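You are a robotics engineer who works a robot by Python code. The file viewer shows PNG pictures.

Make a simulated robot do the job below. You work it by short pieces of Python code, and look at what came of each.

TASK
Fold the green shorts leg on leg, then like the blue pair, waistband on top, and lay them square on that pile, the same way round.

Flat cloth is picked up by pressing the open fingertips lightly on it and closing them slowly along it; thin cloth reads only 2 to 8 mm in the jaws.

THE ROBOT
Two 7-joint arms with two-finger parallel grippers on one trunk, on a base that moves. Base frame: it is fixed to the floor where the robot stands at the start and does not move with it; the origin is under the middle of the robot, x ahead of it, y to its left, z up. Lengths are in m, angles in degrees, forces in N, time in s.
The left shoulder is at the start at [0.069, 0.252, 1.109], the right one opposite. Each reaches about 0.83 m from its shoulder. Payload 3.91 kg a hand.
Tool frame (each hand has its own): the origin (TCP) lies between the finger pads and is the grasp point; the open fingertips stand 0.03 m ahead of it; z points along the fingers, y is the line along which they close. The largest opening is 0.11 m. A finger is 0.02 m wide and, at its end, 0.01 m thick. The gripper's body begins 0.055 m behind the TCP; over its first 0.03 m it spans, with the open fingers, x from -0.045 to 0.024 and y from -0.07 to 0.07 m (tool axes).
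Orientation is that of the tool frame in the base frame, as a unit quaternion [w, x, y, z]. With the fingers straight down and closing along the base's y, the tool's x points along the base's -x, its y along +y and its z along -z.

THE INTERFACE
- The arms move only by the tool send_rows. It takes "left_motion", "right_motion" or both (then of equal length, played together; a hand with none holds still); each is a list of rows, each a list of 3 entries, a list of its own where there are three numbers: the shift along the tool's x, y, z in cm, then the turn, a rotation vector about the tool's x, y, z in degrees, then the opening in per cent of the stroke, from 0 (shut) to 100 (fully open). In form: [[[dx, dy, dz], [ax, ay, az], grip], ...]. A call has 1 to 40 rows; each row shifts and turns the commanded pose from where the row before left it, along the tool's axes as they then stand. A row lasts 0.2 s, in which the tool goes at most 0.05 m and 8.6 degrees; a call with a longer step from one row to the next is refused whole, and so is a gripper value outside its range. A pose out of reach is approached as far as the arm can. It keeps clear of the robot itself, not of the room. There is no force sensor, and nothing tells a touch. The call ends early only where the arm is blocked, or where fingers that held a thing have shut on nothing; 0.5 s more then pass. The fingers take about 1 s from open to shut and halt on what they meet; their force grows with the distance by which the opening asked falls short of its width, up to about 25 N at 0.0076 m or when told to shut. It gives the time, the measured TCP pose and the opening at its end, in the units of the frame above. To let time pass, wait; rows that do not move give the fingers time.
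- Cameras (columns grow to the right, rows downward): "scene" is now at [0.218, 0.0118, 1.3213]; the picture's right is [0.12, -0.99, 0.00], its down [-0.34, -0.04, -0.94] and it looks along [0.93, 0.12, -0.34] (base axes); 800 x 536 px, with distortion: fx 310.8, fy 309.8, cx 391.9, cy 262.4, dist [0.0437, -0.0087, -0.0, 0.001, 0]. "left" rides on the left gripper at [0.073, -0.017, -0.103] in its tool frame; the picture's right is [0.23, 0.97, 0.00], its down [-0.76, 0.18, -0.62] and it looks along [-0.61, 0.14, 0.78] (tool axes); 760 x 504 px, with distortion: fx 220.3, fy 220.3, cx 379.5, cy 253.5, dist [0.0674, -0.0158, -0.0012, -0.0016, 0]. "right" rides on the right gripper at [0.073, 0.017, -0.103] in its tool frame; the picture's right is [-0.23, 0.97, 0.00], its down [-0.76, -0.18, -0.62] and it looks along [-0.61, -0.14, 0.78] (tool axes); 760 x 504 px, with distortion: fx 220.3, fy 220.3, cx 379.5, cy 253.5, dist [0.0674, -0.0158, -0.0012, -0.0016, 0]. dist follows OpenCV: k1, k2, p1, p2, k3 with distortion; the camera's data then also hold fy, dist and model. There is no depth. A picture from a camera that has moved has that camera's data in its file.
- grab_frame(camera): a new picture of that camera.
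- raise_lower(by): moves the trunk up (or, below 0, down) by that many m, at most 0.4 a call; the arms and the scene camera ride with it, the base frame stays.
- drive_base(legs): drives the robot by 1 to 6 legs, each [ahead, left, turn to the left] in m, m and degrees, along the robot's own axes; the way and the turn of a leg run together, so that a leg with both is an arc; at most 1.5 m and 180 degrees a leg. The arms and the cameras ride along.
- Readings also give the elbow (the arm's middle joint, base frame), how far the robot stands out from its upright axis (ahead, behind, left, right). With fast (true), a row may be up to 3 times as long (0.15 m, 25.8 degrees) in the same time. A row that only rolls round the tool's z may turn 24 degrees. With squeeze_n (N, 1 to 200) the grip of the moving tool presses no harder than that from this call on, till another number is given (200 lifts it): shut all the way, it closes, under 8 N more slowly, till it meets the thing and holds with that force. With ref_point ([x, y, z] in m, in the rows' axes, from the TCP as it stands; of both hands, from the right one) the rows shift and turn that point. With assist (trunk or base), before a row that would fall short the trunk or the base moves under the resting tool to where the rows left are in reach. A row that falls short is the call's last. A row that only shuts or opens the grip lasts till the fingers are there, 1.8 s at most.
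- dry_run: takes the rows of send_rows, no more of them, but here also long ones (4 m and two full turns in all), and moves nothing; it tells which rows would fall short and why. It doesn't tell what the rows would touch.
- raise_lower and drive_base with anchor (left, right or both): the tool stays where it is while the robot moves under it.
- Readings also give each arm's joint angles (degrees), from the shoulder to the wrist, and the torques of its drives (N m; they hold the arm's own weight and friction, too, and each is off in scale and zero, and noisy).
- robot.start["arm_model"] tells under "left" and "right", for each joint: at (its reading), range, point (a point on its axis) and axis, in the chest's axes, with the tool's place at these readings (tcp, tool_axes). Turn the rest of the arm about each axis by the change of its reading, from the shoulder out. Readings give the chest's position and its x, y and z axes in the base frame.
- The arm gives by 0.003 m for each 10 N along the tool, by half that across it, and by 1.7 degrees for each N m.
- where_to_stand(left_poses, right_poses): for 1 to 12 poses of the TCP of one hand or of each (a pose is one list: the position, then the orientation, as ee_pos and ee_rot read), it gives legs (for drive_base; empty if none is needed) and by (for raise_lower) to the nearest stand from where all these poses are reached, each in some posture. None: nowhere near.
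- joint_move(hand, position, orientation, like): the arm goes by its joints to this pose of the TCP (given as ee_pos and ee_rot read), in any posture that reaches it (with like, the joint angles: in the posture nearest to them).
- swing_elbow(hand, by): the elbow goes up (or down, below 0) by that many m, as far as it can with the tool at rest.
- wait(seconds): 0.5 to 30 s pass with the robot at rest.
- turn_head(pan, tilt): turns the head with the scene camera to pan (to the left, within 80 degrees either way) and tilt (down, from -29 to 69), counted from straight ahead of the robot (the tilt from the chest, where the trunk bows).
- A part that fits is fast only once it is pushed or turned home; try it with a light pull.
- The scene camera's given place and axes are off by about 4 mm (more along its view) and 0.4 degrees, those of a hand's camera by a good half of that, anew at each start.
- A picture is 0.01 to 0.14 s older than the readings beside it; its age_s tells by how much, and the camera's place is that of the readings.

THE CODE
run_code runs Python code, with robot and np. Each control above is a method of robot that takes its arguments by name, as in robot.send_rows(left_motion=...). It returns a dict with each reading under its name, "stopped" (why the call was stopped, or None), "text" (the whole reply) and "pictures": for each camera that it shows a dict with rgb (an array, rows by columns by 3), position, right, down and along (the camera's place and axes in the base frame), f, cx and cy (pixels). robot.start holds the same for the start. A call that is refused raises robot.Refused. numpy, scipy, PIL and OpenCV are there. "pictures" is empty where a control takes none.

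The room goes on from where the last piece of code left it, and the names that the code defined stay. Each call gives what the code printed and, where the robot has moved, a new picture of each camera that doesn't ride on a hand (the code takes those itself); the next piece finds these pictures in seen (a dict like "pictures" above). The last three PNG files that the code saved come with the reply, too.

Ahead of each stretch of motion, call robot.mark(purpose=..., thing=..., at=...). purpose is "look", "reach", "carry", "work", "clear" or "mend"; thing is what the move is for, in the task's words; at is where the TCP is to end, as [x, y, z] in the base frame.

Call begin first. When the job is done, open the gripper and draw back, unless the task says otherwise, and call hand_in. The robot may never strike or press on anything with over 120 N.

Request:
begin()

```text
The code runs in /workdir/runs/start0.
t: 0.0
left_ee_pos: [0.4248, 0.4009, 1.1683]
left_ee_rot: [0.001, 0.0, 1.0, 0.0]
left_gripper_width: 0.1101
left_joint angles: [17.1, 127.1, 28.9, 99.8, 128.0, -95.2, 25.1]
left_joint torques: [12.92, 11.28, 6.66, -5.55, -0.02, 0.07, 0.13]
left_elbow: [0.1388, 0.5089, 1.311]
right_ee_pos: [0.2984, -0.0227, 1.1685]
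right_ee_rot: [0.003, 0.0, 1.0, 0.002]
right_gripper_width: 0.1101
right_joint angles: [152.0, 17.1, -74.8, 112.0, -51.4, 98.6, -77.7]
right_joint torques: [13.74, 2.79, 7.44, -3.29, 0.09, -0.09, -0.06]
right_elbow: [0.339, -0.322, 1.2929]
trunk travel left (down, up): [-0.374, 0.141]
robot x, y, heading: [0.0014, 0.0001, 0.2]
stands out: [0.47, 0.3, 0.59, 0.38]
chest position: [0.0518, -0.0001, 1.1189]
chest axes: [[0.874, 0.0, -0.4859], [0.0, 1.0, 0.0], [0.4859, 0.0, 0.874]]
head pan, tilt: [7.2, 20.1]
at 0 s; pictures: scene
```

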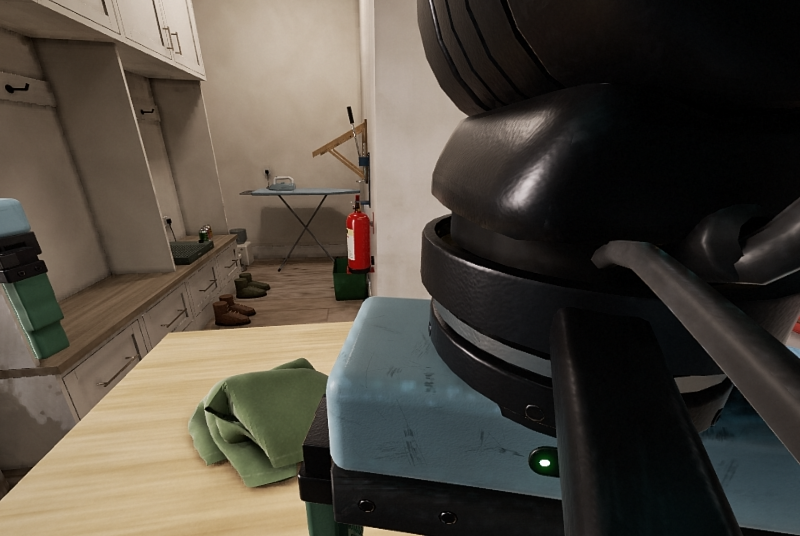

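```python
from PIL import Image
import os
print(robot.start.keys())
for k,v in robot.start.items():
    if k not in('pictures','text'): print(k, v)
for c in ['left','right']:
    r=robot.grab_frame(camera=c)
    p=r['pictures'][c]
    print({k:v for k,v in p.items() if k!='rgb'})
    Image.fromarray(p['rgb']).save(f'{c}.png')
```

```text
dict_keys(['stopped', 'text', 't', 'left_ee_pos', 'left_ee_rot', 'left_gripper_width', 'left_joint angles', 'left_joint torques', 'left_elbow', 'right_ee_pos', 'right_ee_rot', 'right_gripper_width', 'right_joint angles', 'right_joint torques', 'right_elbow', 'trunk travel left (down, up)', 'robot x, y, heading', 'stands out', 'chest position', 'chest axes', 'head pan, tilt', 'pictures', 'arm_model'])
stopped None
t 0.0
left_ee_pos [0.4248, 0.4009, 1.1683]
left_ee_rot [0.001, 0.0, 1.0, 0.0]
left_gripper_width 0.1101
left_joint angles [17.1, 127.1, 28.9, 99.8, 128.0, -95.2, 25.1]
left_joint torques [12.92, 11.28, 6.66, -5.55, -0.02, 0.07, 0.13]
left_elbow [0.1388, 0.5089, 1.311]
right_ee_pos [0.2984, -0.0227, 1.1685]
right_ee_rot [0.003, 0.0, 1.0, 0.002]
right_gripper_width 0.1101
right_joint angles [152.0, 17.1, -74.8, 112.0, -51.4, 98.6, -77.7]
right_joint torques [13.74, 2.79, 7.44, -3.29, 0.09, -0.09, -0.06]
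right_elbow [0.339, -0.322, 1.2929]
trunk travel left (down, up) [-0.374, 0.141]
robot x, y, heading [0.0014, 0.0001, 0.2]
stands out [0.47, 0.3, 0.59, 0.38]
chest position [0.0518, -0.0001, 1.1189]
chest axes [[0.874, 0.0, -0.4859], [0.0, 1.0, 0.0], [0.4859, 0.0, 0.874]]
head pan, tilt [7.2, 20.1]
arm_model {'left': {'at': [17.09, 127.06, 28.95, 99.8, 128.03, -95.23, 25.14], 'range': [[-66.0, 170.0], [-23.0, 147.0], [-147.0, 147.0], [2.0, 144.0], [-164.0, 164.0], [-115.0, 115.0], [-172.0, 172.0]], 'point': [[0.02, 0.182, 0.0], [0.02, 0.252, 0.0], [0.0023, 0.3317, 0.0575], [-0.0172, 0.5088, 0.2105], [0.0542, 0.4893, 0.2818], [0.2093, 0.4009, 0.3902], [0.2362, 0.4009, 0.3422]], 'axis': [[0.0, -1.0, 0.0], [0.9559, 0.0, 0.2938], [0.1771, -0.798, -0.5761], [0.6678, 0.5274, -0.5253], [-0.7425, 0.4233, -0.5191], [-0.3709, -0.9052, -0.2075], [-0.4878, -0.0003, 0.873]], 'slides': [False, False, False, False, False, False, False], 'tcp': [0.302, 0.4009, 0.2243], 'tool_axes': [[-0.873, 0.0001, -0.4878], [0.0, 1.0, 0.0003], [0.4878, 0.0003, -0.873]]}, 'right': {'at': [152.02, 17.1, -74.85, 112.01, -51.37, 98.63, -77.67], 'range': [[-66.0, 170.0], [-23.0, 147.0], [-147.0, 147.0], [2.0, 144.0], [-164.0, 164.0], [-115.0, 115.0], [-172.0, 172.0]], 'point': [[0.02, -0.182, 0.0], [0.02, -0.252, 0.0], [0.0648, -0.2814, 0.0843], [0.1663, -0.3222, 0.2921], [0.1523, -0.2251, 0.3227], [0.0982, -0.0234, 0.3289], [0.1252, -0.0232, 0.281]], 'axis': [[0.0, -1.0, 0.0], [0.8831, 0.0, -0.4692], [0.4484, -0.294, 0.8441], [-0.8885, -0.2498, 0.385], [-0.2586, 0.9655, 0.0297], [-0.8508, -0.2131, -0.4802], [0.491, 0.0029, -0.8712]], 'slides': [False, False, False, False, False, False, False], 'tcp': [0.1915, -0.0228, 0.1634], 'tool_axes': [[-0.8712, 0.0004, -0.491], [-0.0011, 1.0, 0.0028], [0.491, 0.0029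, -0.8712]]}}
{'position': array([0.3509, 0.3851, 1.271 ]), 'right': array([-0.2268,  0.974 , -0.0016]), 'down': array([0.76  , 0.178 , 0.6251]), 'along': array([ 0.6091,  0.1405, -0.7806]), 'f': 220.3, 'cx': 379.5, 'cy': 253.5, 'fy': 220.3, 'dist': array([ 0.0674, -0.0158, -0.0012, -0.0016,  0.    ]), 'model': 'radial', 'age_s': 0.133}
{'position': array([ 0.2255, -0.0068,  1.2714]), 'right': array([0.2278, 0.9737, 0.0029]), 'down': array([ 0.7575, -0.1791,  0.6278]), 'along': array([ 0.6117, -0.1409, -0.7784]), 'f': 220.3, 'cx': 379.5, 'cy': 253.5, 'fy': 220.3, 'dist': array([ 0.0674, -0.0158, -0.0012, -0.0016,  0.    ]), 'model': 'radial', 'age_s': 0.118}
at 0 s; pictures: left.png, right.png
```

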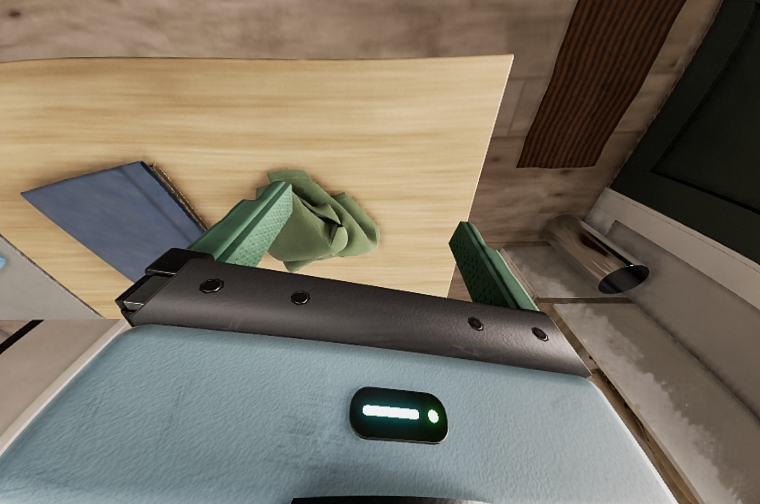

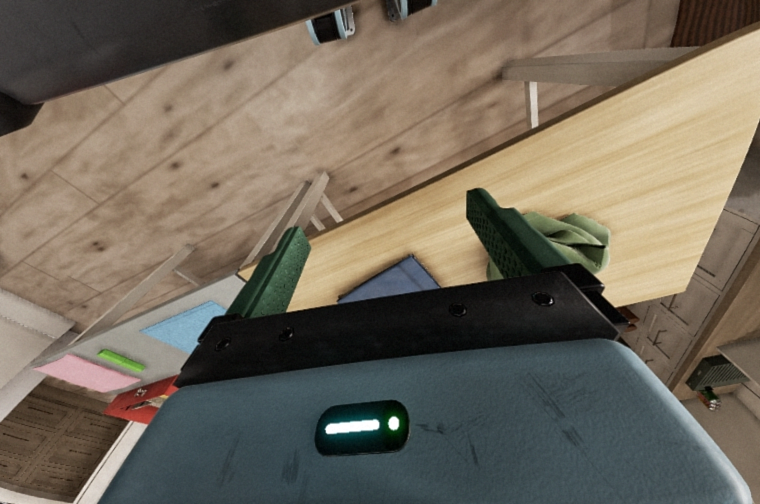

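```python
import numpy as np, cv2, time
from scipy.spatial.transform import Rotation as Rot, Slerp
np.set_printoptions(precision=4,suppress=True)
S={'r':robot.start}
def q2R(q): return Rot.from_quat([q[1],q[2],q[3],q[0]]).as_matrix()
def R2q(R):
    q=Rot.from_matrix(R).as_quat(); return [q[3],q[0],q[1],q[2]]
def upd(r):
    if 'left_ee_pos' in r: S['r']=r
    return r
def pose(h):
    r=S['r']; return np.array(r[h+'_ee_pos']), q2R(r[h+'_ee_rot'])
def show(r=None):
    r=r or S['r']
    for k in ['stopped','t','left_ee_pos','left_ee_rot','left_gripper_width','right_ee_pos','right_ee_rot','right_gripper_width','left_elbow','right_elbow','chest position','robot x, y, heading']:
        if k in r: print(k,r[k])
R0=np.array([[-1,0,0],[0,1,0],[0,0,-1.]])
def Rz(a): return Rot.from_euler('z',a,degrees=True).as_matrix()
def Rv(v): return Rot.from_rotvec(np.array(v,float),degrees=True).as_matrix()
def down(yaw=0): return Rz(yaw)@R0
G={'left':100,'right':100}
def path_rows(p,R,pts):
    # pts: list of (pos,R,grip) one per row
    rows=[]
    for (p2,R2,g) in pts:
        d=R.T@(np.array(p2)-p)*100
        a=Rot.from_matrix(R.T@R2).as_rotvec(degrees=True)
        rows.append([[float(x) for x in d],[float(x) for x in a],float(g)])
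        p=np.array(p2);R=R2
    return rows
def nsteps(p,R,p2,R2,step=0.04,ang=8):
    return max(1,int(np.ceil(np.linalg.norm(np.array(p2)-p)/step-1e-9)),int(np.ceil(np.degrees(Rot.from_matrix(R.T@R2).magnitude())/ang-1e-9)))
def interp(p,R,g,p2,R2,g2,n):
    sl=Slerp([0,1],Rot.from_matrix([R,R2]))
    return [(p+(np.array(p2)-p)*(i/n),sl(i/n).as_matrix(),g+(g2-g)*i/n) for i in range(1,n+1)]
def plan(L=None,Rr=None,step=0.04,ang=8):
    # L,Rr: lists of waypoints (pos,R,grip[,step]); same length if both
    ws={h:w for h,w in (('left',L),('right',Rr)) if w}
    cur={h:pose(h)+(G[h],) for h in ws}; pts={h:[] for h in ws}
    N=len(list(ws.values())[0])
    for i in range(N):
        n=1
        for h in ws:
            w=ws[h][i]; st=w[3] if len(w)>3 else step
            n=max(n,nsteps(cur[h][0],cur[h][1],w[0],w[1],st,ang))
        for h in ws:
            w=ws[h][i]
            pts[h]+=interp(*cur[h],np.array(w[0],float),w[1],w[2],n)
            cur[h]=(np.array(w[0],float),w[1],w[2])
    return {h+'_motion':path_rows(*pose(h),pts[h]) for h in ws},{h:cur[h][2] for h in ws}
def go(L=None,Rr=None,step=0.04,ang=8,**kw):
    m,g=plan(L,Rr,step,ang)
    n=len(list(m.values())[0])
    for i in range(0,n,40):
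        r=upd(robot.send_rows(**{k:v[i:i+40] for k,v in m.items()},**kw))
        if r['stopped']:
            print('STOPPED',r['stopped']); break
    G.update(g)
    return r
def dry(L=None,Rr=None,step=0.1,ang=20):
    m,g=plan(L,Rr,step,ang)
    r=robot.dry_run(**m); print(r['text']); return r
def K(p): return np.array([[p['f'],0,p['cx']],[0,p.get('fy',p['f']),p['cy']],[0,0,1.]])
def CR(p): return np.array([p['right'],p['down'],p['along']])
def ray(p,uv):
    n=cv2.undistortPointsIter(np.array([[uv]],float),K(p),np.array(p['dist'],float),None,None,(3,100,1e-9))[0,0]
    d=CR(p).T@np.array([n[0],n[1],1]); return np.array(p['position']),d/np.linalg.norm(d)
def onz(p,uv,z):
    o,d=ray(p,uv); return o+d*(z-o[2])/d[2]
def proj(p,X):
    X=np.atleast_2d(np.array(X,float)); Y=(X-p['position'])@CR(p).T
    return cv2.projectPoints(Y,np.zeros(3),np.zeros(3),K(p),np.array(p['dist'],float))[0][:,0]
def tri(obs):
    A=np.zeros((3,3));b=np.zeros(3)
    rs=[ray(p,uv) for p,uv in obs]
    for o,d in rs:
        M=np.eye(3)-np.outer(d,d);A+=M;b+=M@o
    X=np.linalg.solve(A,b)
    return X,[float(np.linalg.norm(np.cross(X-o,d))) for o,d in rs]
P={}
def grab(c,name=None,save=True):
    p=robot.grab_frame(camera=c)['pictures'][c]
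    if name: P[name]=p
    if save: Image.fromarray(p['rgb']).save(f'{name or c}.png')
    return p
def crop(p,box,s,name):
    im=Image.fromarray(p['rgb']).crop(box); im=im.resize((im.width*s,im.height*s),Image.LANCZOS); im.save(name)
P['s0']=robot.start['pictures']['scene']
grab('left','l0',False);grab('right','r0',False)
robot.mark(purpose='look',thing='green shorts and blue pair',at=[0.36,-0.40,1.17])
r=go(Rr=[([0.36,-0.40,1.17],down(0),100)],step=0.048)
r=upd(robot.turn_head(pan=0,tilt=48))
show()
```

```text
stopped None
t 3.4
left_ee_pos [0.4248, 0.4009, 1.1683]
left_ee_rot [0.001, 0.0, 1.0, 0.0]
left_gripper_width 0.1101
right_ee_pos [0.3549, -0.3636, 1.1688]
right_ee_rot [0.003, 0.0, 1.0, 0.0]
right_gripper_width 0.1101
left_elbow [0.1388, 0.5089, 1.311]
right_elbow [0.1619, -0.5559, 1.213]
chest position [0.0517, 0.0, 1.1185]
robot x, y, heading [0.0014, 0.0001, 0.2]
at 3 s; pictures: scene
```

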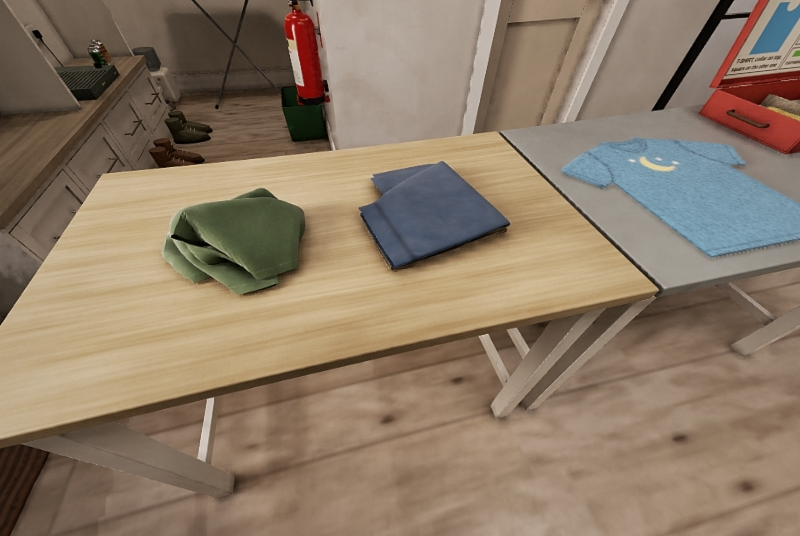

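```python
P['s1']=seen['scene']; print({k:v for k,v in P['s1'].items() if k!='rgb'})
r=robot.grab_frame(camera='right'); print(r['text']); P['r1']=r['pictures']['right']
crop(P['s1'],(140,160,340,310),5,'a.png')
crop(P['s1'],(335,140,535,290),5,'b.png')
Image.fromarray(P['r1']['rgb']).save('r1.png')
print(tri([(P['s1'],(655,297)),(P['r0'],(237,271))]))
print(tri([(P['s1'],(395,270)),(P['l0'],(140,161))]))
print(tri([(P['s1'],(508,224)),(P['l0'],(21,193))]))
print(tri([(P['s1'],(103,174)),(P['r0'],(686,292))]))
```

```text
{'position': array([0.2043, 0.0002, 1.2776]), 'right': array([ 0.0018, -1.    ,  0.    ]), 'down': array([-0.742 , -0.0013, -0.6704]), 'along': array([ 0.6704,  0.0012, -0.742 ]), 'f': 310.8, 'cx': 391.9, 'cy': 262.4, 'fy': 309.8, 'dist': array([ 0.0437, -0.0087, -0.    ,  0.001 ,  0.    ]), 'model': 'radial', 'age_s': 0.116}
taken
(array([ 0.3718, -0.2264,  1.0576]), [0.006406328832613632, 0.006406328832613883])
(array([ 0.5796, -0.0046,  0.8398]), [0.000930022261803014, 0.0009300222618029156])
(array([ 0.6969, -0.2386,  0.8482]), [0.0025245269233398287, 0.002524526923339564])
(array([1.1473, 0.9759, 0.6762]), [0.0012807873658207624, 0.0012807873658208777])
at 3 s; pictures: a.png, b.png, r1.png
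```

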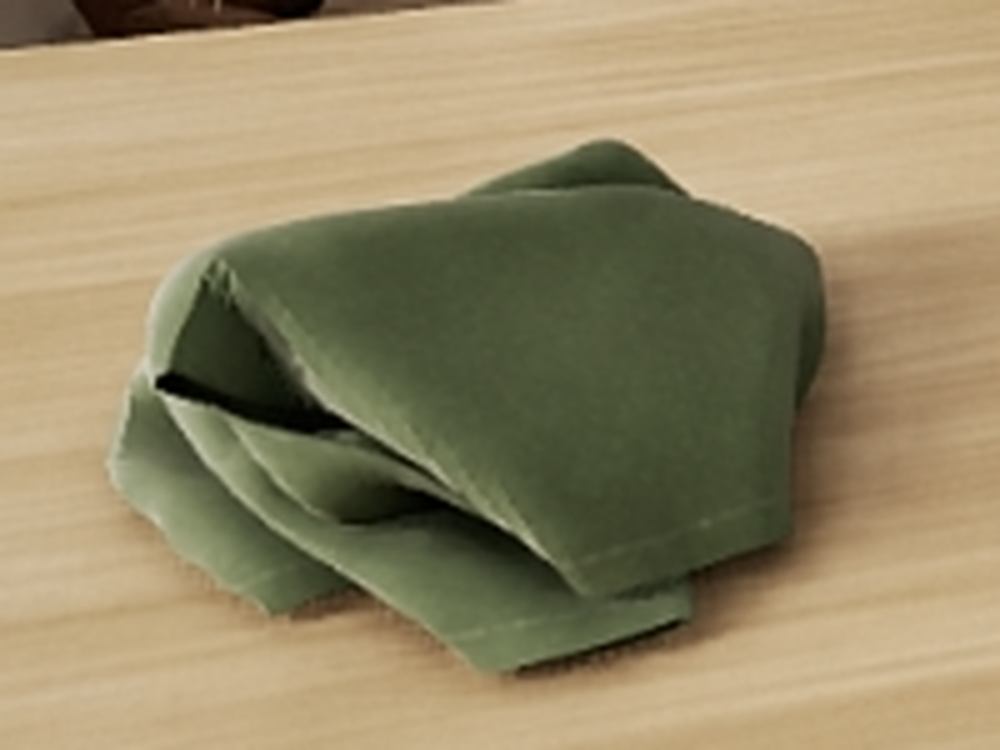

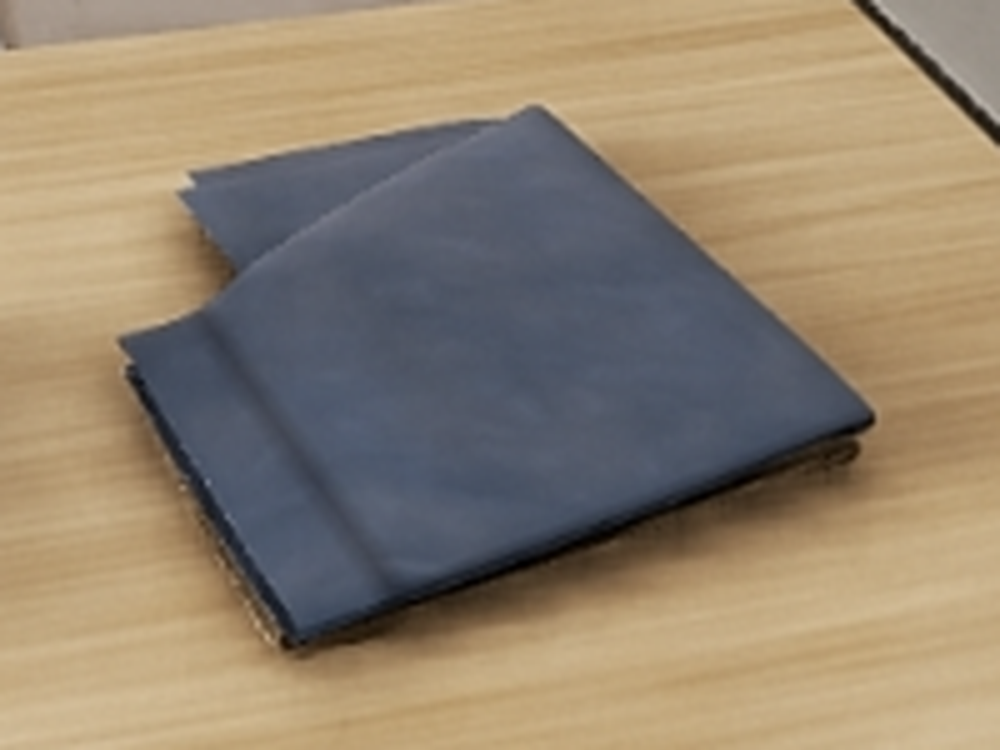

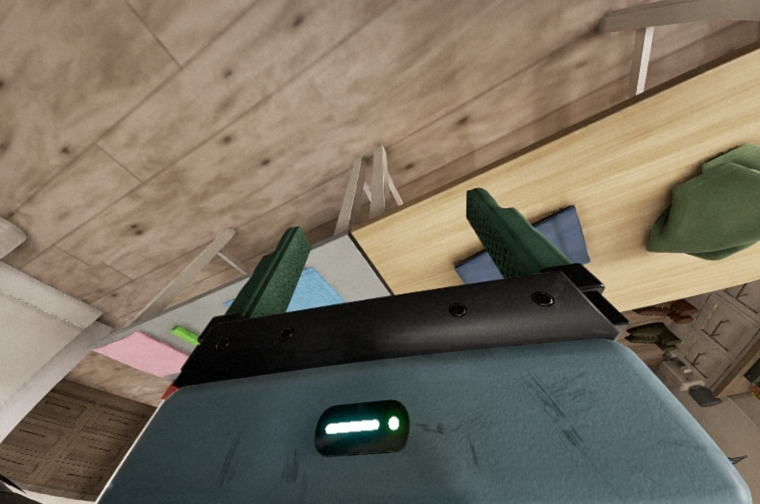

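```python
print(tri([(P['s1'],(657,292)),(P['r1'],(350,232)),(P['r0'],(237,270))]))
print(tri([(P['s1'],(103,174)),(P['s0'],(170,332))]))
print(tri([(P['s1'],(103,174)),(P['s0'],(170,332)),(P['r0'],(686,292))]))
print(tri([(P['s1'],(103,174)),(P['l0'],(448,297))]))
for z in (0.82,0.83):
    print(z,onz(P['s1'],(657,292),z),onz(P['s1'],(499,131),z),onz(P['s1'],(103,174),z),onz(P['l0'],(513,55),z),onz(P['s1'],(0,439),z))
def topview(p,z,x0,x1,y0,y1,res=0.001,name=None,grid=0.05,marks=()):
    xs=np.arange(x1,x0,-res); ys=np.arange(y1,y0,-res)
    X,Y=np.meshgrid(xs,ys,indexing='ij')
    uv=proj(p,np.stack([X.ravel(),Y.ravel(),np.full(X.size,z)],1)).reshape(X.shape+(2,)).astype(np.float32)
    im=cv2.remap(np.ascontiguousarray(p['rgb']),uv[...,0],uv[...,1],cv2.INTER_CUBIC)
    if grid:
        ov=im.copy()
        for x in np.arange(np.ceil(x0/grid)*grid,x1,grid):
            r_=int(round((x1-x)/res)); cv2.line(ov,(0,r_),(im.shape[1],r_),(255,255,255),1)
        for y in np.arange(np.ceil(y0/grid)*grid,y1,grid):
            c=int(round((y1-y)/res)); cv2.line(ov,(c,0),(c,im.shape[0]),(255,255,255),1)
        im=cv2.addWeighted(ov,0.25,im,0.75,0)
        for x in np.arange(np.ceil(x0/grid)*grid,x1,grid):
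            cv2.putText(im,f'{x:.2f}',(0,int(round((x1-x)/res))-2),0,0.4,(255,0,0),1)
        for y in np.arange(np.ceil(y0/grid)*grid,y1,grid):
            cv2.putText(im,f'{y:.2f}',(int(round((y1-y)/res))-14,12),0,0.4,(255,0,0),1)
    for m in marks:
        cv2.circle(im,(int(round((y1-m[1])/res)),int(round((x1-m[0])/res))),4,(255,0,255),1)
    if name: Image.fromarray(im).save(name)
    return im
topview(P['s1'],0.83,0.2,1.15,-0.6,0.9,0.00125,'top.png',0.1);
crop(P['l0'],(230,150,400,290),6,'a.png')
crop(P['s0'],(170,340,340,500),5,'b.png')
```

```text
(array([ 0.5587, -0.4885,  0.8073]), [0.0031072554517706935, 0.0030386958192913215, 0.003612281251706657])
(array([0.9003, 0.7221, 0.8343]), [0.0012047068894865587, 0.0012047068894864745])
(array([0.9427, 0.7633, 0.8062]), [0.001764508295971072, 0.0033908213001465136, 0.00393997849217401])
(array([0.8314, 0.6874, 0.8487]), [0.03117037042955086, 0.031170370429551043])
0.82 [ 0.5473 -0.4709  0.82  ] [ 1.1784 -0.3354  0.82  ] [0.9234 0.7443 0.82  ] [0.2924 0.5738 0.82  ] [0.3136 0.4988 0.82  ]
0.83 [ 0.5398 -0.4606  0.83  ] [ 1.1571 -0.3281  0.83  ] [0.9077 0.7281 0.83  ] [0.2937 0.5696 0.83  ] [0.3112 0.4879 0.83  ]
at 3 s; pictures: top.png, a.png, b.png
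```

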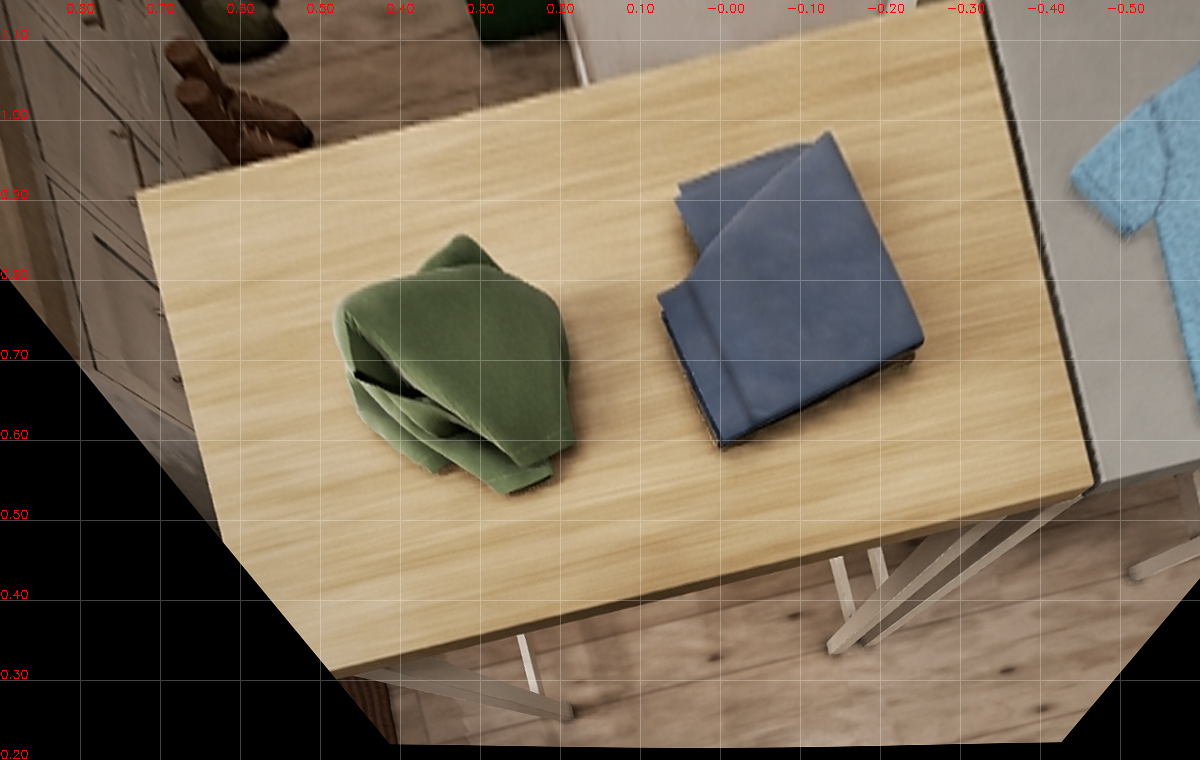

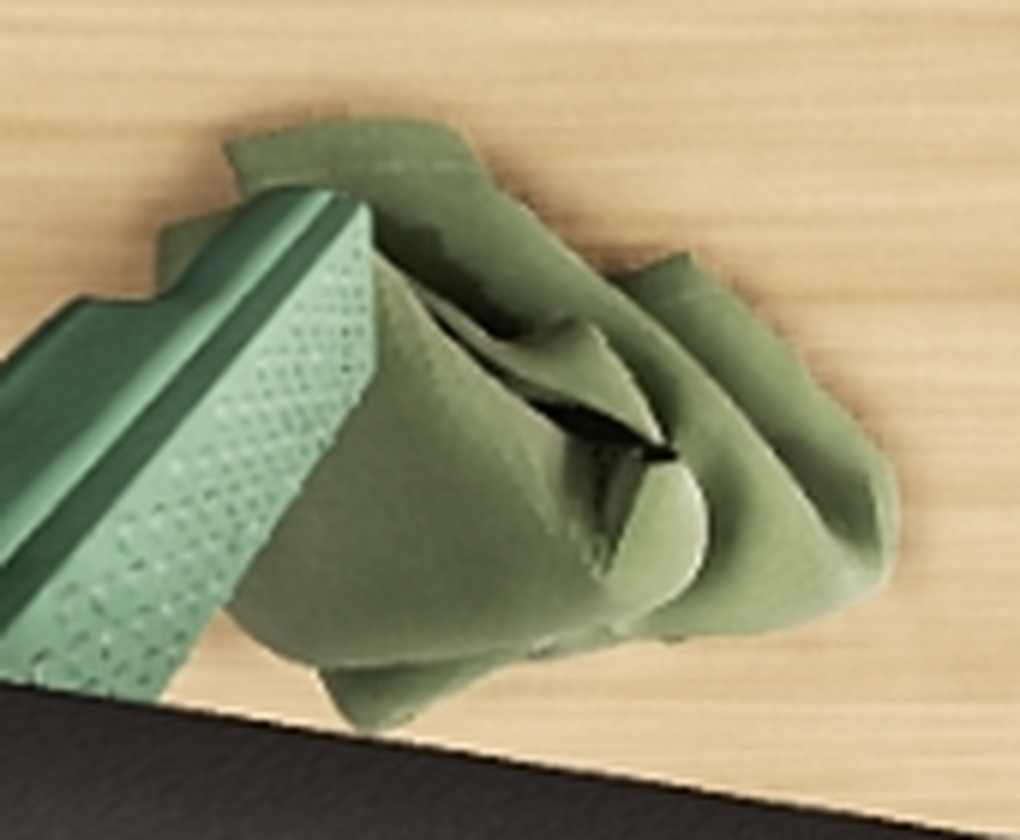

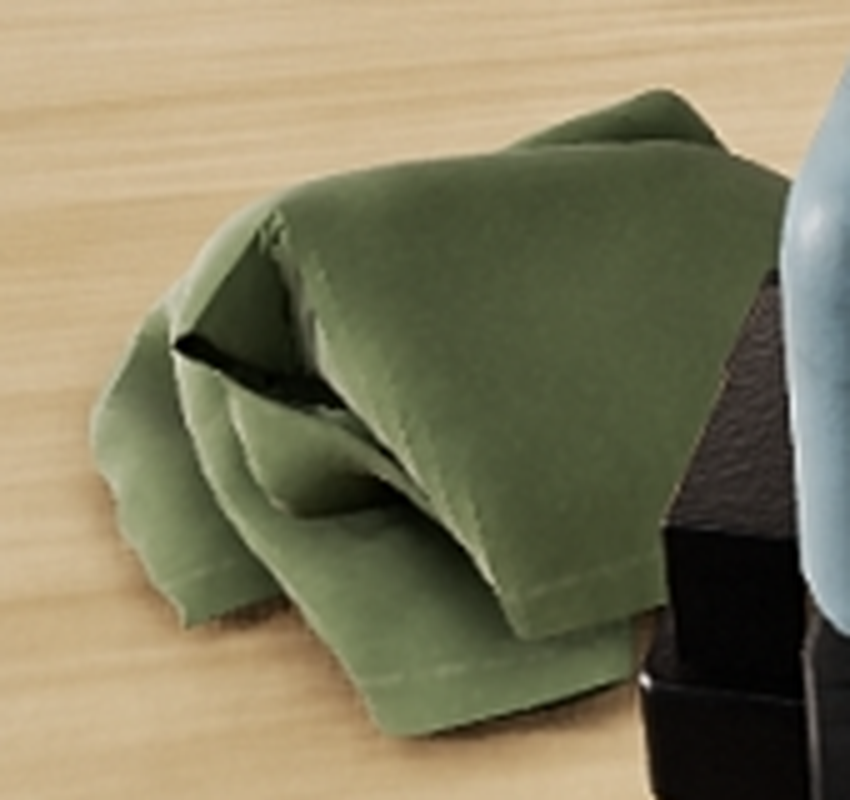

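```python
print('leg L',onz(P['s1'],(232,490),0), onz(P['r0'],(503,70),0), onz(P['r1'],(602,20),0))
print('leg R',onz(P['s1'],(497,415),0))
print('wheels',onz(P['r0'],(330,42),0.08),onz(P['r0'],(410,18),0.08))
# table edge fit in several views for height
def edgepts(p,uvs,z): return np.array([onz(p,uv,z) for uv in uvs])
for z in (0.80,0.81,0.82,0.83):
    a=edgepts(P['s1'],[(657,292),(0,439)],z); b=edgepts(P['l0'],[(513,55),(50,58)],z); c=edgepts(P['r1'],[(350,233),(759,48)],z);d=edgepts(P['r0'],[(237,271),(759,27)],z)
    print(z,a[:,:2].ravel(),b[:,:2].ravel(),c[:,:2].ravel(),d[:,:2].ravel())
r=robot.dry_run(right_motion=[[[0,-3,0],[0,0,0],100]]);print(r['text'])
crop(P['r0'],(180,0,520,200),3,'a.png')
crop(P['s1'],(600,0,800,160),5,'b.png')
```

```text
leg L [0.3495 0.5251 0.    ] [0.3581 0.5148 0.    ] [0.3514 0.5193 0.    ]
leg R [ 0.5763 -0.3976  0.    ]
wheels [ 0.1122 -0.1692  0.08  ] [0.1204 0.1362 0.08  ]
0.8 [ 0.5623 -0.4915  0.3184  0.5206] [ 0.2898  0.5821  0.4597 -0.1095] [ 0.5695 -0.4917  0.3908  0.2296] [ 0.5654 -0.5017  0.3055  0.5602]
0.81 [ 0.5548 -0.4812  0.316   0.5097] [ 0.2911  0.5779  0.4574 -0.099 ] [ 0.5634 -0.4887  0.3885  0.2174] [ 0.5581 -0.4912  0.3038  0.5482]
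0.82 [ 0.5473 -0.4709  0.3136  0.4988] [ 0.2924  0.5738  0.4551 -0.0885] [ 0.5573 -0.4856  0.3862  0.2052] [ 0.5509 -0.4807  0.3021  0.5361]
0.83 [ 0.5398 -0.4606  0.3112  0.4879] [ 0.2937  0.5696  0.4527 -0.078 ] [ 0.5512 -0.4825  0.3839  0.1929] [ 0.5437 -0.4702  0.3004  0.5241]
right hand would fall short: row 1 (row 1: joint 1, 6 at its end (1 is at the shoulder); short by 0.028 m and 0.0 degrees; another posture of the arm reaches the last pose; with assist the robot looks for a place from which the rows are in reach)
at 3 s; pictures: scene, a.png, b.png
```

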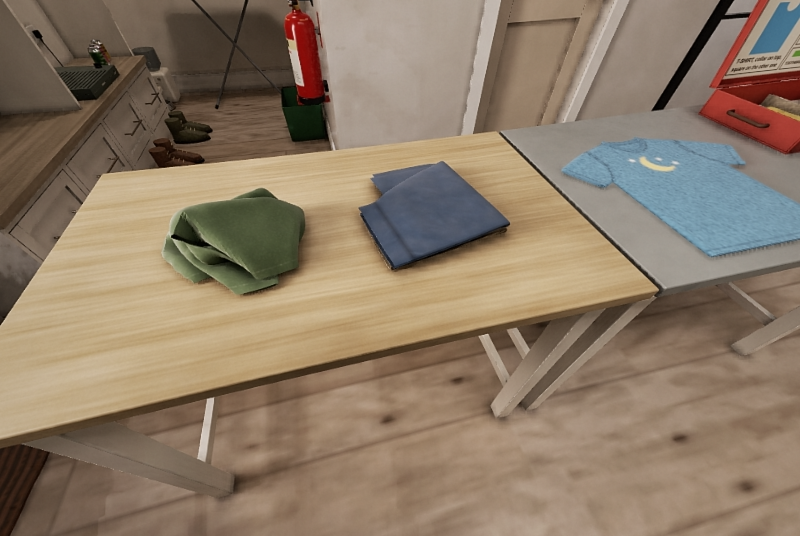

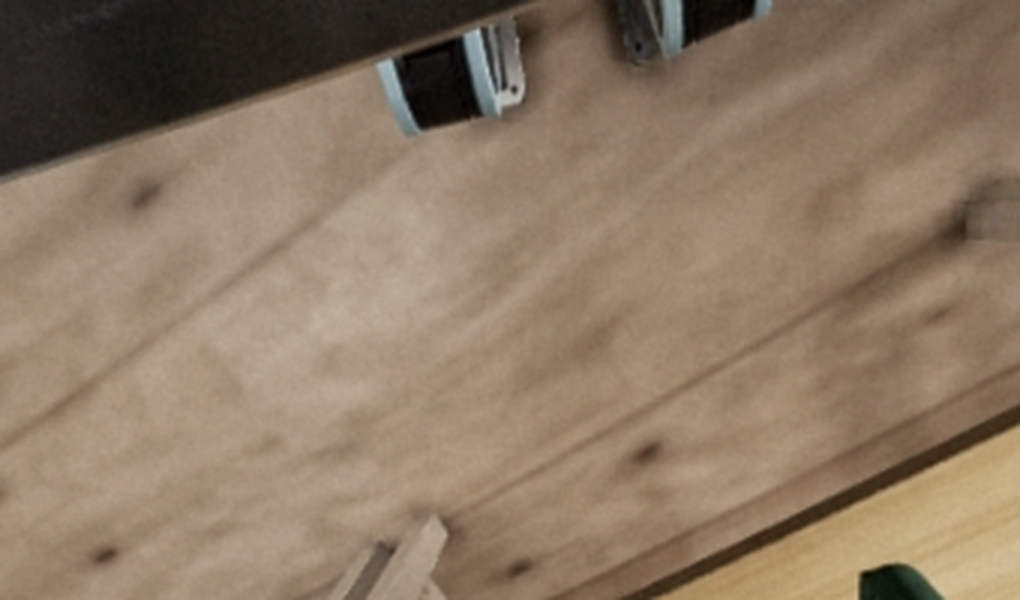

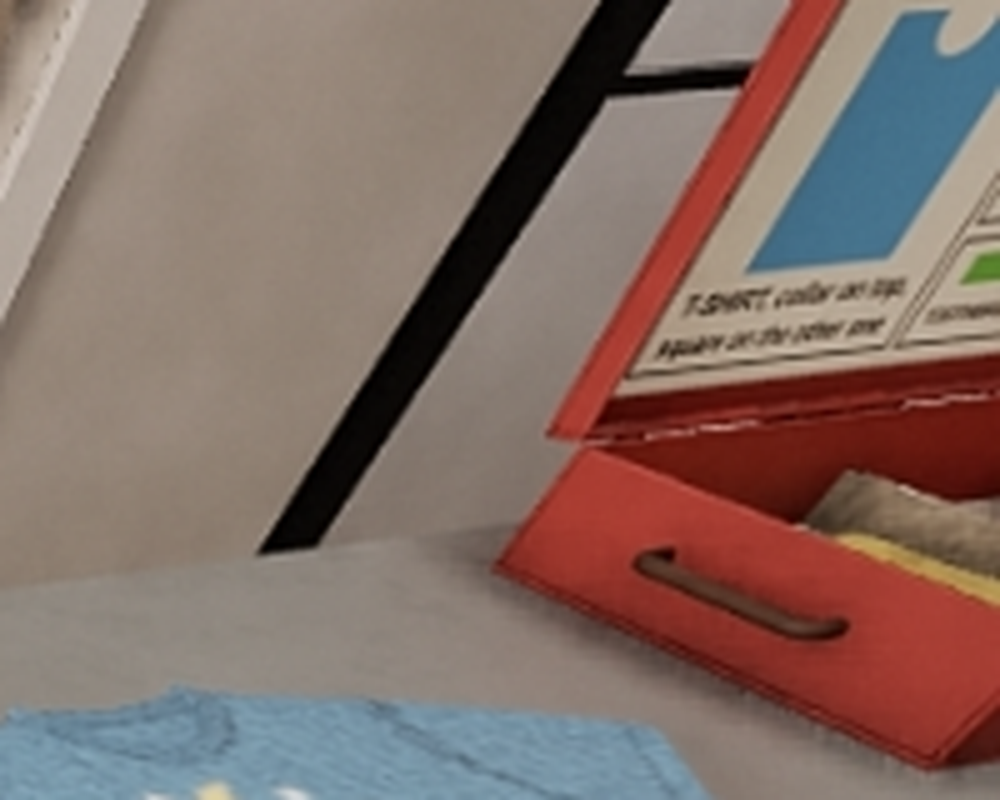

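```python
from scipy.optimize import least_squares
AM=robot.start['arm_model']
def chest():
    r=S['r']; return np.array(r['chest position']),np.array(r['chest axes']).T
def fk(h,q,ch=None,full=False):
    m=AM[h]; R=np.eye(3); t=np.zeros(3); pts=[]
    for i in range(7):
        a=np.array(m['axis'][i]);a=a/np.linalg.norm(a);p=np.array(m['point'][i])
        pts.append(R@p+t)
        Ri=Rot.from_rotvec(a*np.radians(q[i]-m['at'][i])).as_matrix()
        t=t+R@(p-Ri@p); R=R@Ri
    cp,cR=ch or chest()
    pos=cp+cR@(R@np.array(m['tcp'])+t); Rt=cR@R@np.array(m['tool_axes']).T
    if full: return pos,Rt,[cp+cR@x for x in pts]
    return pos,Rt
for h in('left','right'):
    print(S['r'][h+'_joint angles'],fk(h,S['r'][h+'_joint angles'])[0],pose(h)[0])
print(fk('right',S['r']['left_joint angles']))
LIM=np.array(AM['left']['range'])
def ik(h,p,R,q0,ch=None,w=0.002):
    q0=np.clip(np.array(q0,float),LIM[:,0]+1.1,LIM[:,1]-1.1)
    def f(q):
        pp,RR=fk(h,q,ch)
        return np.concatenate([(pp-p)*10,Rot.from_matrix(RR.T@R).as_rotvec()*2,w*np.radians(q-q0)])
    s=least_squares(f,q0,bounds=(LIM[:,0]+1,LIM[:,1]-1),x_scale=30,max_nfev=60)
    return s.x,np.linalg.norm(s.fun[:3])/10,np.degrees(np.linalg.norm(s.fun[3:6])/2)
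rng=np.random.default_rng(0)
def iks(h,p,R,n=20,ch=None):
    out=[]
    for i in range(n):
        q,e,a=ik(h,np.array(p),R,rng.uniform(LIM[:,0],LIM[:,1]),ch)
        if e<0.002 and a<1:
            out.append((float(np.min(np.minimum(q-LIM[:,0],LIM[:,1]-q))),q.round(0),fk(h,q,ch,True)[2][3].round(2)))
    out.sort(key=lambda x:-x[0]); return out
for o in iks('right',[0.42,-0.25,0.95],down(0),25): print(o)
```

```text
[17.1, 127.1, 29.0, 99.7, 128.1, -95.3, 25.1] [0.4247 0.4008 1.1682] [0.4248 0.4009 1.1683]
[169.8, 70.5, -101.1, 115.0, -57.7, 115.2, -129.8] [ 0.3547 -0.3636  1.1688] [ 0.3549 -0.3636  1.1688]
(array([ 0.4247, -0.4009,  1.1683]), array([[-1.    , -0.0004,  0.0014],
       [-0.0004,  1.    ,  0.0004],
       [-0.0014,  0.0005, -1.    ]]))
(19.58904152351593, array([ 127.,   58.,  -94.,  124.,  -85.,   90., -114.]), array([ 0.27, -0.52,  1.14]))
(19.565326938780217, array([-41., 123.,  72., 124.,  99., -83.,  65.]), array([ 0.27, -0.52,  1.17]))
(19.49787005375559, array([ -26.,  128.,   54.,  124.,  -76.,   73., -117.]), array([ 0.26, -0.5 ,  1.22]))
(14.570104536980011, array([-17., 132.,  43., 124., 108., -66.,  61.]), array([ 0.26, -0.48,  1.26]))
(11.914926542809383, array([ 105.,   56.,  -68.,  124.,  -90.,  103., -113.]), array([ 0.27, -0.51,  1.07]))
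(1.29591669942414, array([ -5., 146.,  25., 124., 120., -50.,  53.]), array([ 0.25, -0.43,  1.33]))
(1.271406006108009, array([  -5.,  146.,   25.,  124.,  -60.,   50., -127.]), array([ 0.25, -0.43,  1.33]))
(1.0011992781571593, array([  91.,   51.,  -50.,  124.,   85., -114.,   66.]), array([ 0.28, -0.5 ,  1.02]))
(1.0000000000112834, array([  91.,   51.,  -50.,  124.,  -95.,  114., -114.]), array([ 0.28, -0.5 ,  1.02]))
(1.0000000000100897, array([  91.,   51.,  -50.,  124.,   85., -114.,   66.]), array([ 0.28, -0.5 ,  1.02]))
(1.0000000000000142, array([  91.,   51.,  -50.,  124.,   85., -114.,   66.]), array([ 0.28, -0.5 ,  1.02]))
at 3 s; pictures: none, as the robot has not moved
```

```python
TH=13.5; ZT=0.815
O=np.array([0.553,-0.48,0]); RT=Rz(TH)
def W(u,v,z): return O+RT@np.array([u,v,z])
def T(p): return RT.T@(np.array(p)-O)
def drive_to(u,v,head=TH,**kw):
    x,y,hd=S['r']['robot x, y, heading']; d=W(u,v,0)-[x,y,0]; dth=head-hd
    loc=Rz(-(hd+dth/2))@d; s=np.sinc(np.radians(dth)/2/np.pi)
    r=upd(robot.drive_base(legs=[[float(loc[0]/s),float(loc[1]/s),float(dth)]],**kw)); print(r['text']); return r
robot.mark(purpose='reach',thing='green shorts',at=[float(x) for x in W(0.22,1.14,1.168)])
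drive_to(-0.20,0.73)
r=upd(robot.turn_head(pan=0,tilt=58))
x,y,hd=S['r']['robot x, y, heading'];print(T([x,y,0]),hd)
```

```text
t: 5.8
left_ee_pos: [0.5071, 0.6642, 1.1678]
left_ee_rot: [0.001, -0.112, 0.994, 0.0]
left_gripper_width: 0.1101
left_joint angles: [17.2, 127.1, 29.0, 99.8, 128.1, -95.3, 25.1]
left_joint torques: [12.83, 11.22, 6.4, -6.1, 0.01, -0.01, 0.14]
left_elbow: [0.204, 0.705, 1.311]
right_ee_pos: [0.6104, -0.0969, 1.169]
right_ee_rot: [0.002, -0.112, 0.994, 0.0]
right_gripper_width: 0.1101
right_joint angles: [169.8, 70.4, -101.1, 114.9, -57.8, 115.2, -129.8]
right_joint torques: [10.11, -7.2, 7.23, -2.01, 0.14, 0.01, -0.06]
right_elbow: [0.465, -0.3279, 1.213]
trunk travel left (down, up): [-0.373, 0.141]
robot x, y, heading: [0.1834, 0.1782, 13.0]
stands out: [0.47, 0.3, 0.59, 0.63]
chest position: [0.2335, 0.1898, 1.1184]
chest axes: [[0.8512, 0.1952, -0.4871], [-0.2237, 0.9747, -0.0004], [0.4747, 0.1093, 0.8733]]
head pan, tilt: [0.1, 47.9]
[-0.2055  0.7264  0.    ] 13.0
at 7 s; pictures: scene
```

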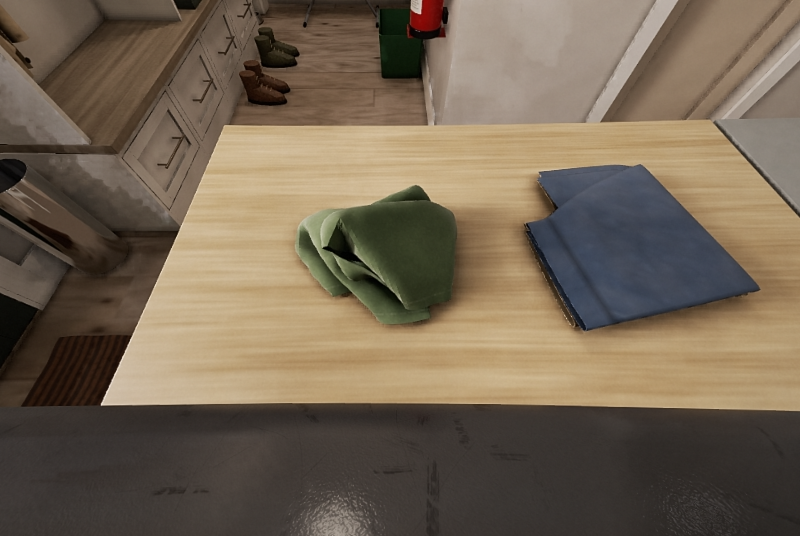

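```python
P['s2']=seen['scene']
def tt(*obs):
    X,e=tri([(P[n],uv) for n,uv in obs]); return T(X),np.round(e,4)
print('far left',tt(('s1',(103,174)),('s2',(224,125))))
print('far right',tt(('s1',(499,131)),('s2',(712,120))))
print('blue nearleft',tt(('s1',(394,268)),('s2',(586,330))))
print('blue nearright',tt(('s1',(510,224)),('s2',(760,290))))
print('blue farright',tt(('s1',(442,161)),('s2',(641,165))))
print('blue hem',tt(('s1',(373,174.5)),('s2',(538,172))))
print('blue waist far',tt(('s1',(358.5,208)),('s2',(525,224))))
print('green crotch?',tt(('s1',(184,212)),('s2',(343,211))))
print('green tip',tt(('s1',(171,236)),('s2',(323,248))))
print('green top hem',tt(('s1',(257,279)),('s2',(406,309))))
print('green low hem',tt(('s1',(195,283)),('s2',(331,295))))
crop(P['s2'],(280,170,480,335),5,'a.png')
crop(P['s2'],(510,150,780,345),4,'b.png')
grab('left','l2');grab('right','r2',False)
```

```text
far left (array([0.6259, 1.0917, 0.8303]), array([0.0004, 0.0004]))
far right (array([ 0.641 , -0.0046,  0.8185]), array([0.0019, 0.0019]))
blue nearleft (array([0.1354, 0.458 , 0.8492]), array([0.0002, 0.0002]))
blue nearright (array([0.1938, 0.1986, 0.8525]), array([0.0004, 0.0004]))
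blue farright (array([0.4537, 0.2546, 0.857 ]), array([0.001, 0.001]))
blue hem (array([0.4595, 0.4346, 0.8403]), array([0.0015, 0.0015]))
blue waist far (array([0.3249, 0.4933, 0.8474]), array([0.0013, 0.0013]))
green crotch? (array([0.2722, 0.7917, 0.9374]), array([0.005, 0.005]))
green tip (array([0.2267, 0.8136, 0.9213]), array([0.0006, 0.0006]))
green top hem (array([0.1709, 0.7013, 0.8435]), array([0.0006, 0.0006]))
green low hem (array([0.2044, 0.8164, 0.8244]), array([0.0011, 0.0011]))
at 7 s; pictures: a.png, b.png, l2.png
```

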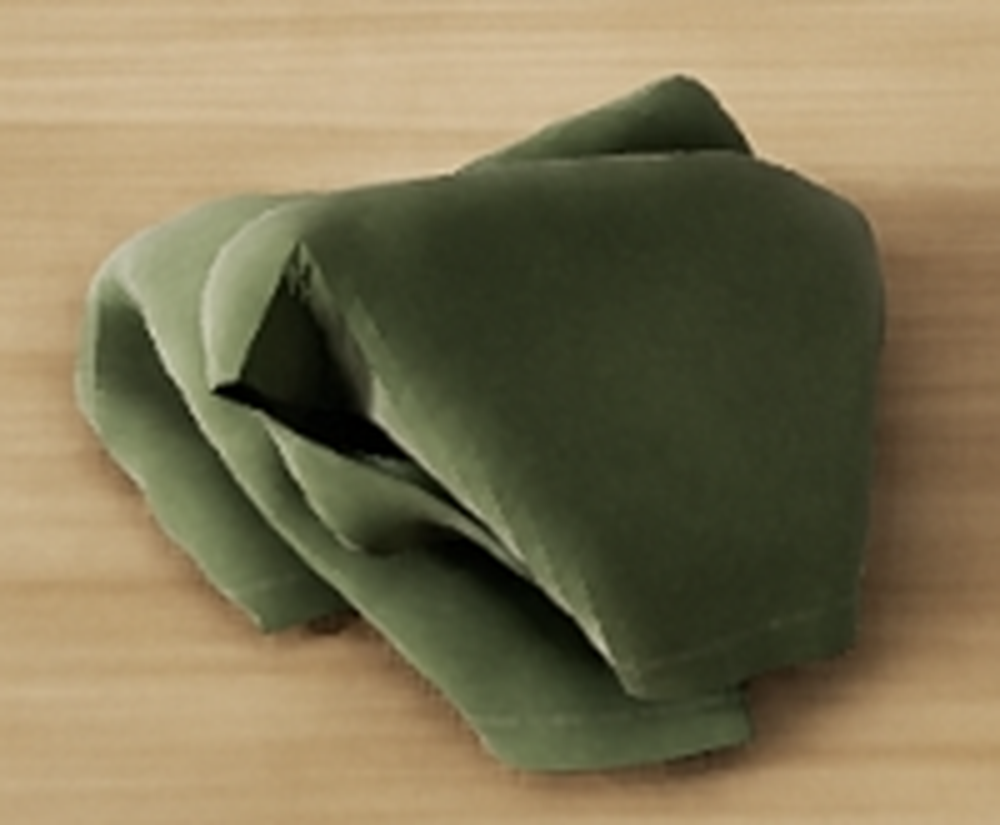

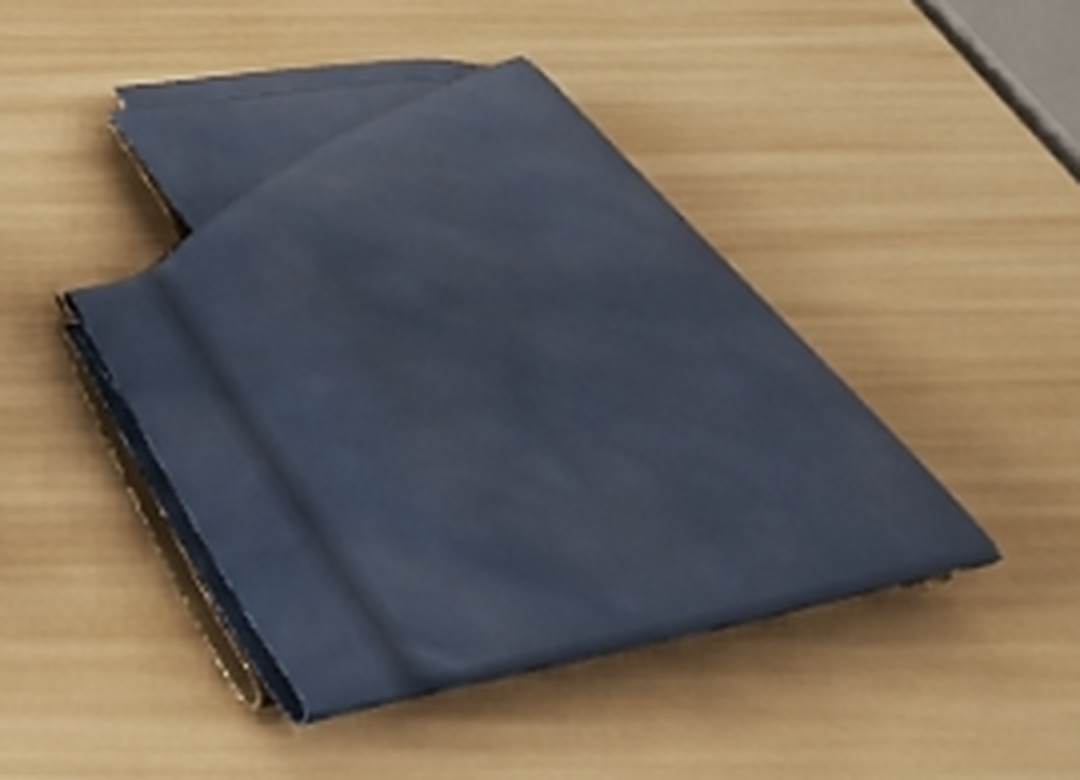

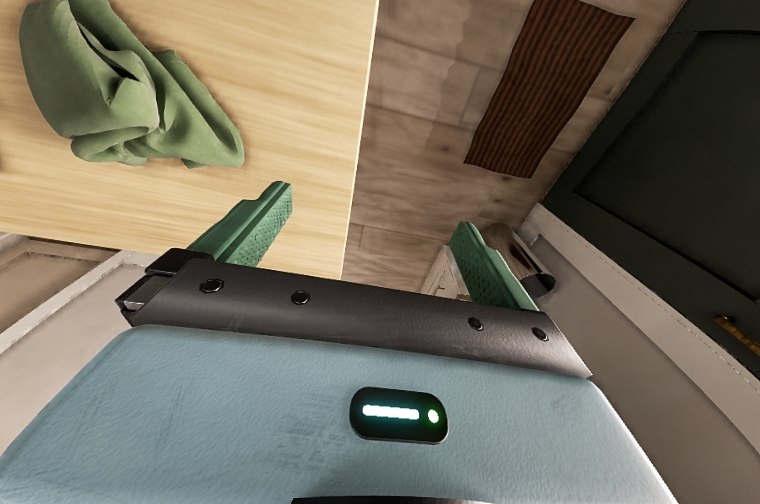

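```python
def crop(p,box,s,name,gamma=1.0,rot=0):
    a=p['rgb'].astype(float)/255
    im=Image.fromarray((a**gamma*255).astype(np.uint8)).crop(box); im=im.resize((int(im.width*s),int(im.height*s)),Image.BICUBIC)
    if rot: im=im.rotate(rot,expand=True)
    im.save(name)
crop(P['l2'],(0,0,260,190),4.5,'a.png',0.8)
crop(P['s2'],(290,190,420,320),8,'b.png',0.55)
Image.fromarray(P['r2']['rgb']).save('r2.png')
```

```text
at 7 s; pictures: a.png, b.png, r2.png
```

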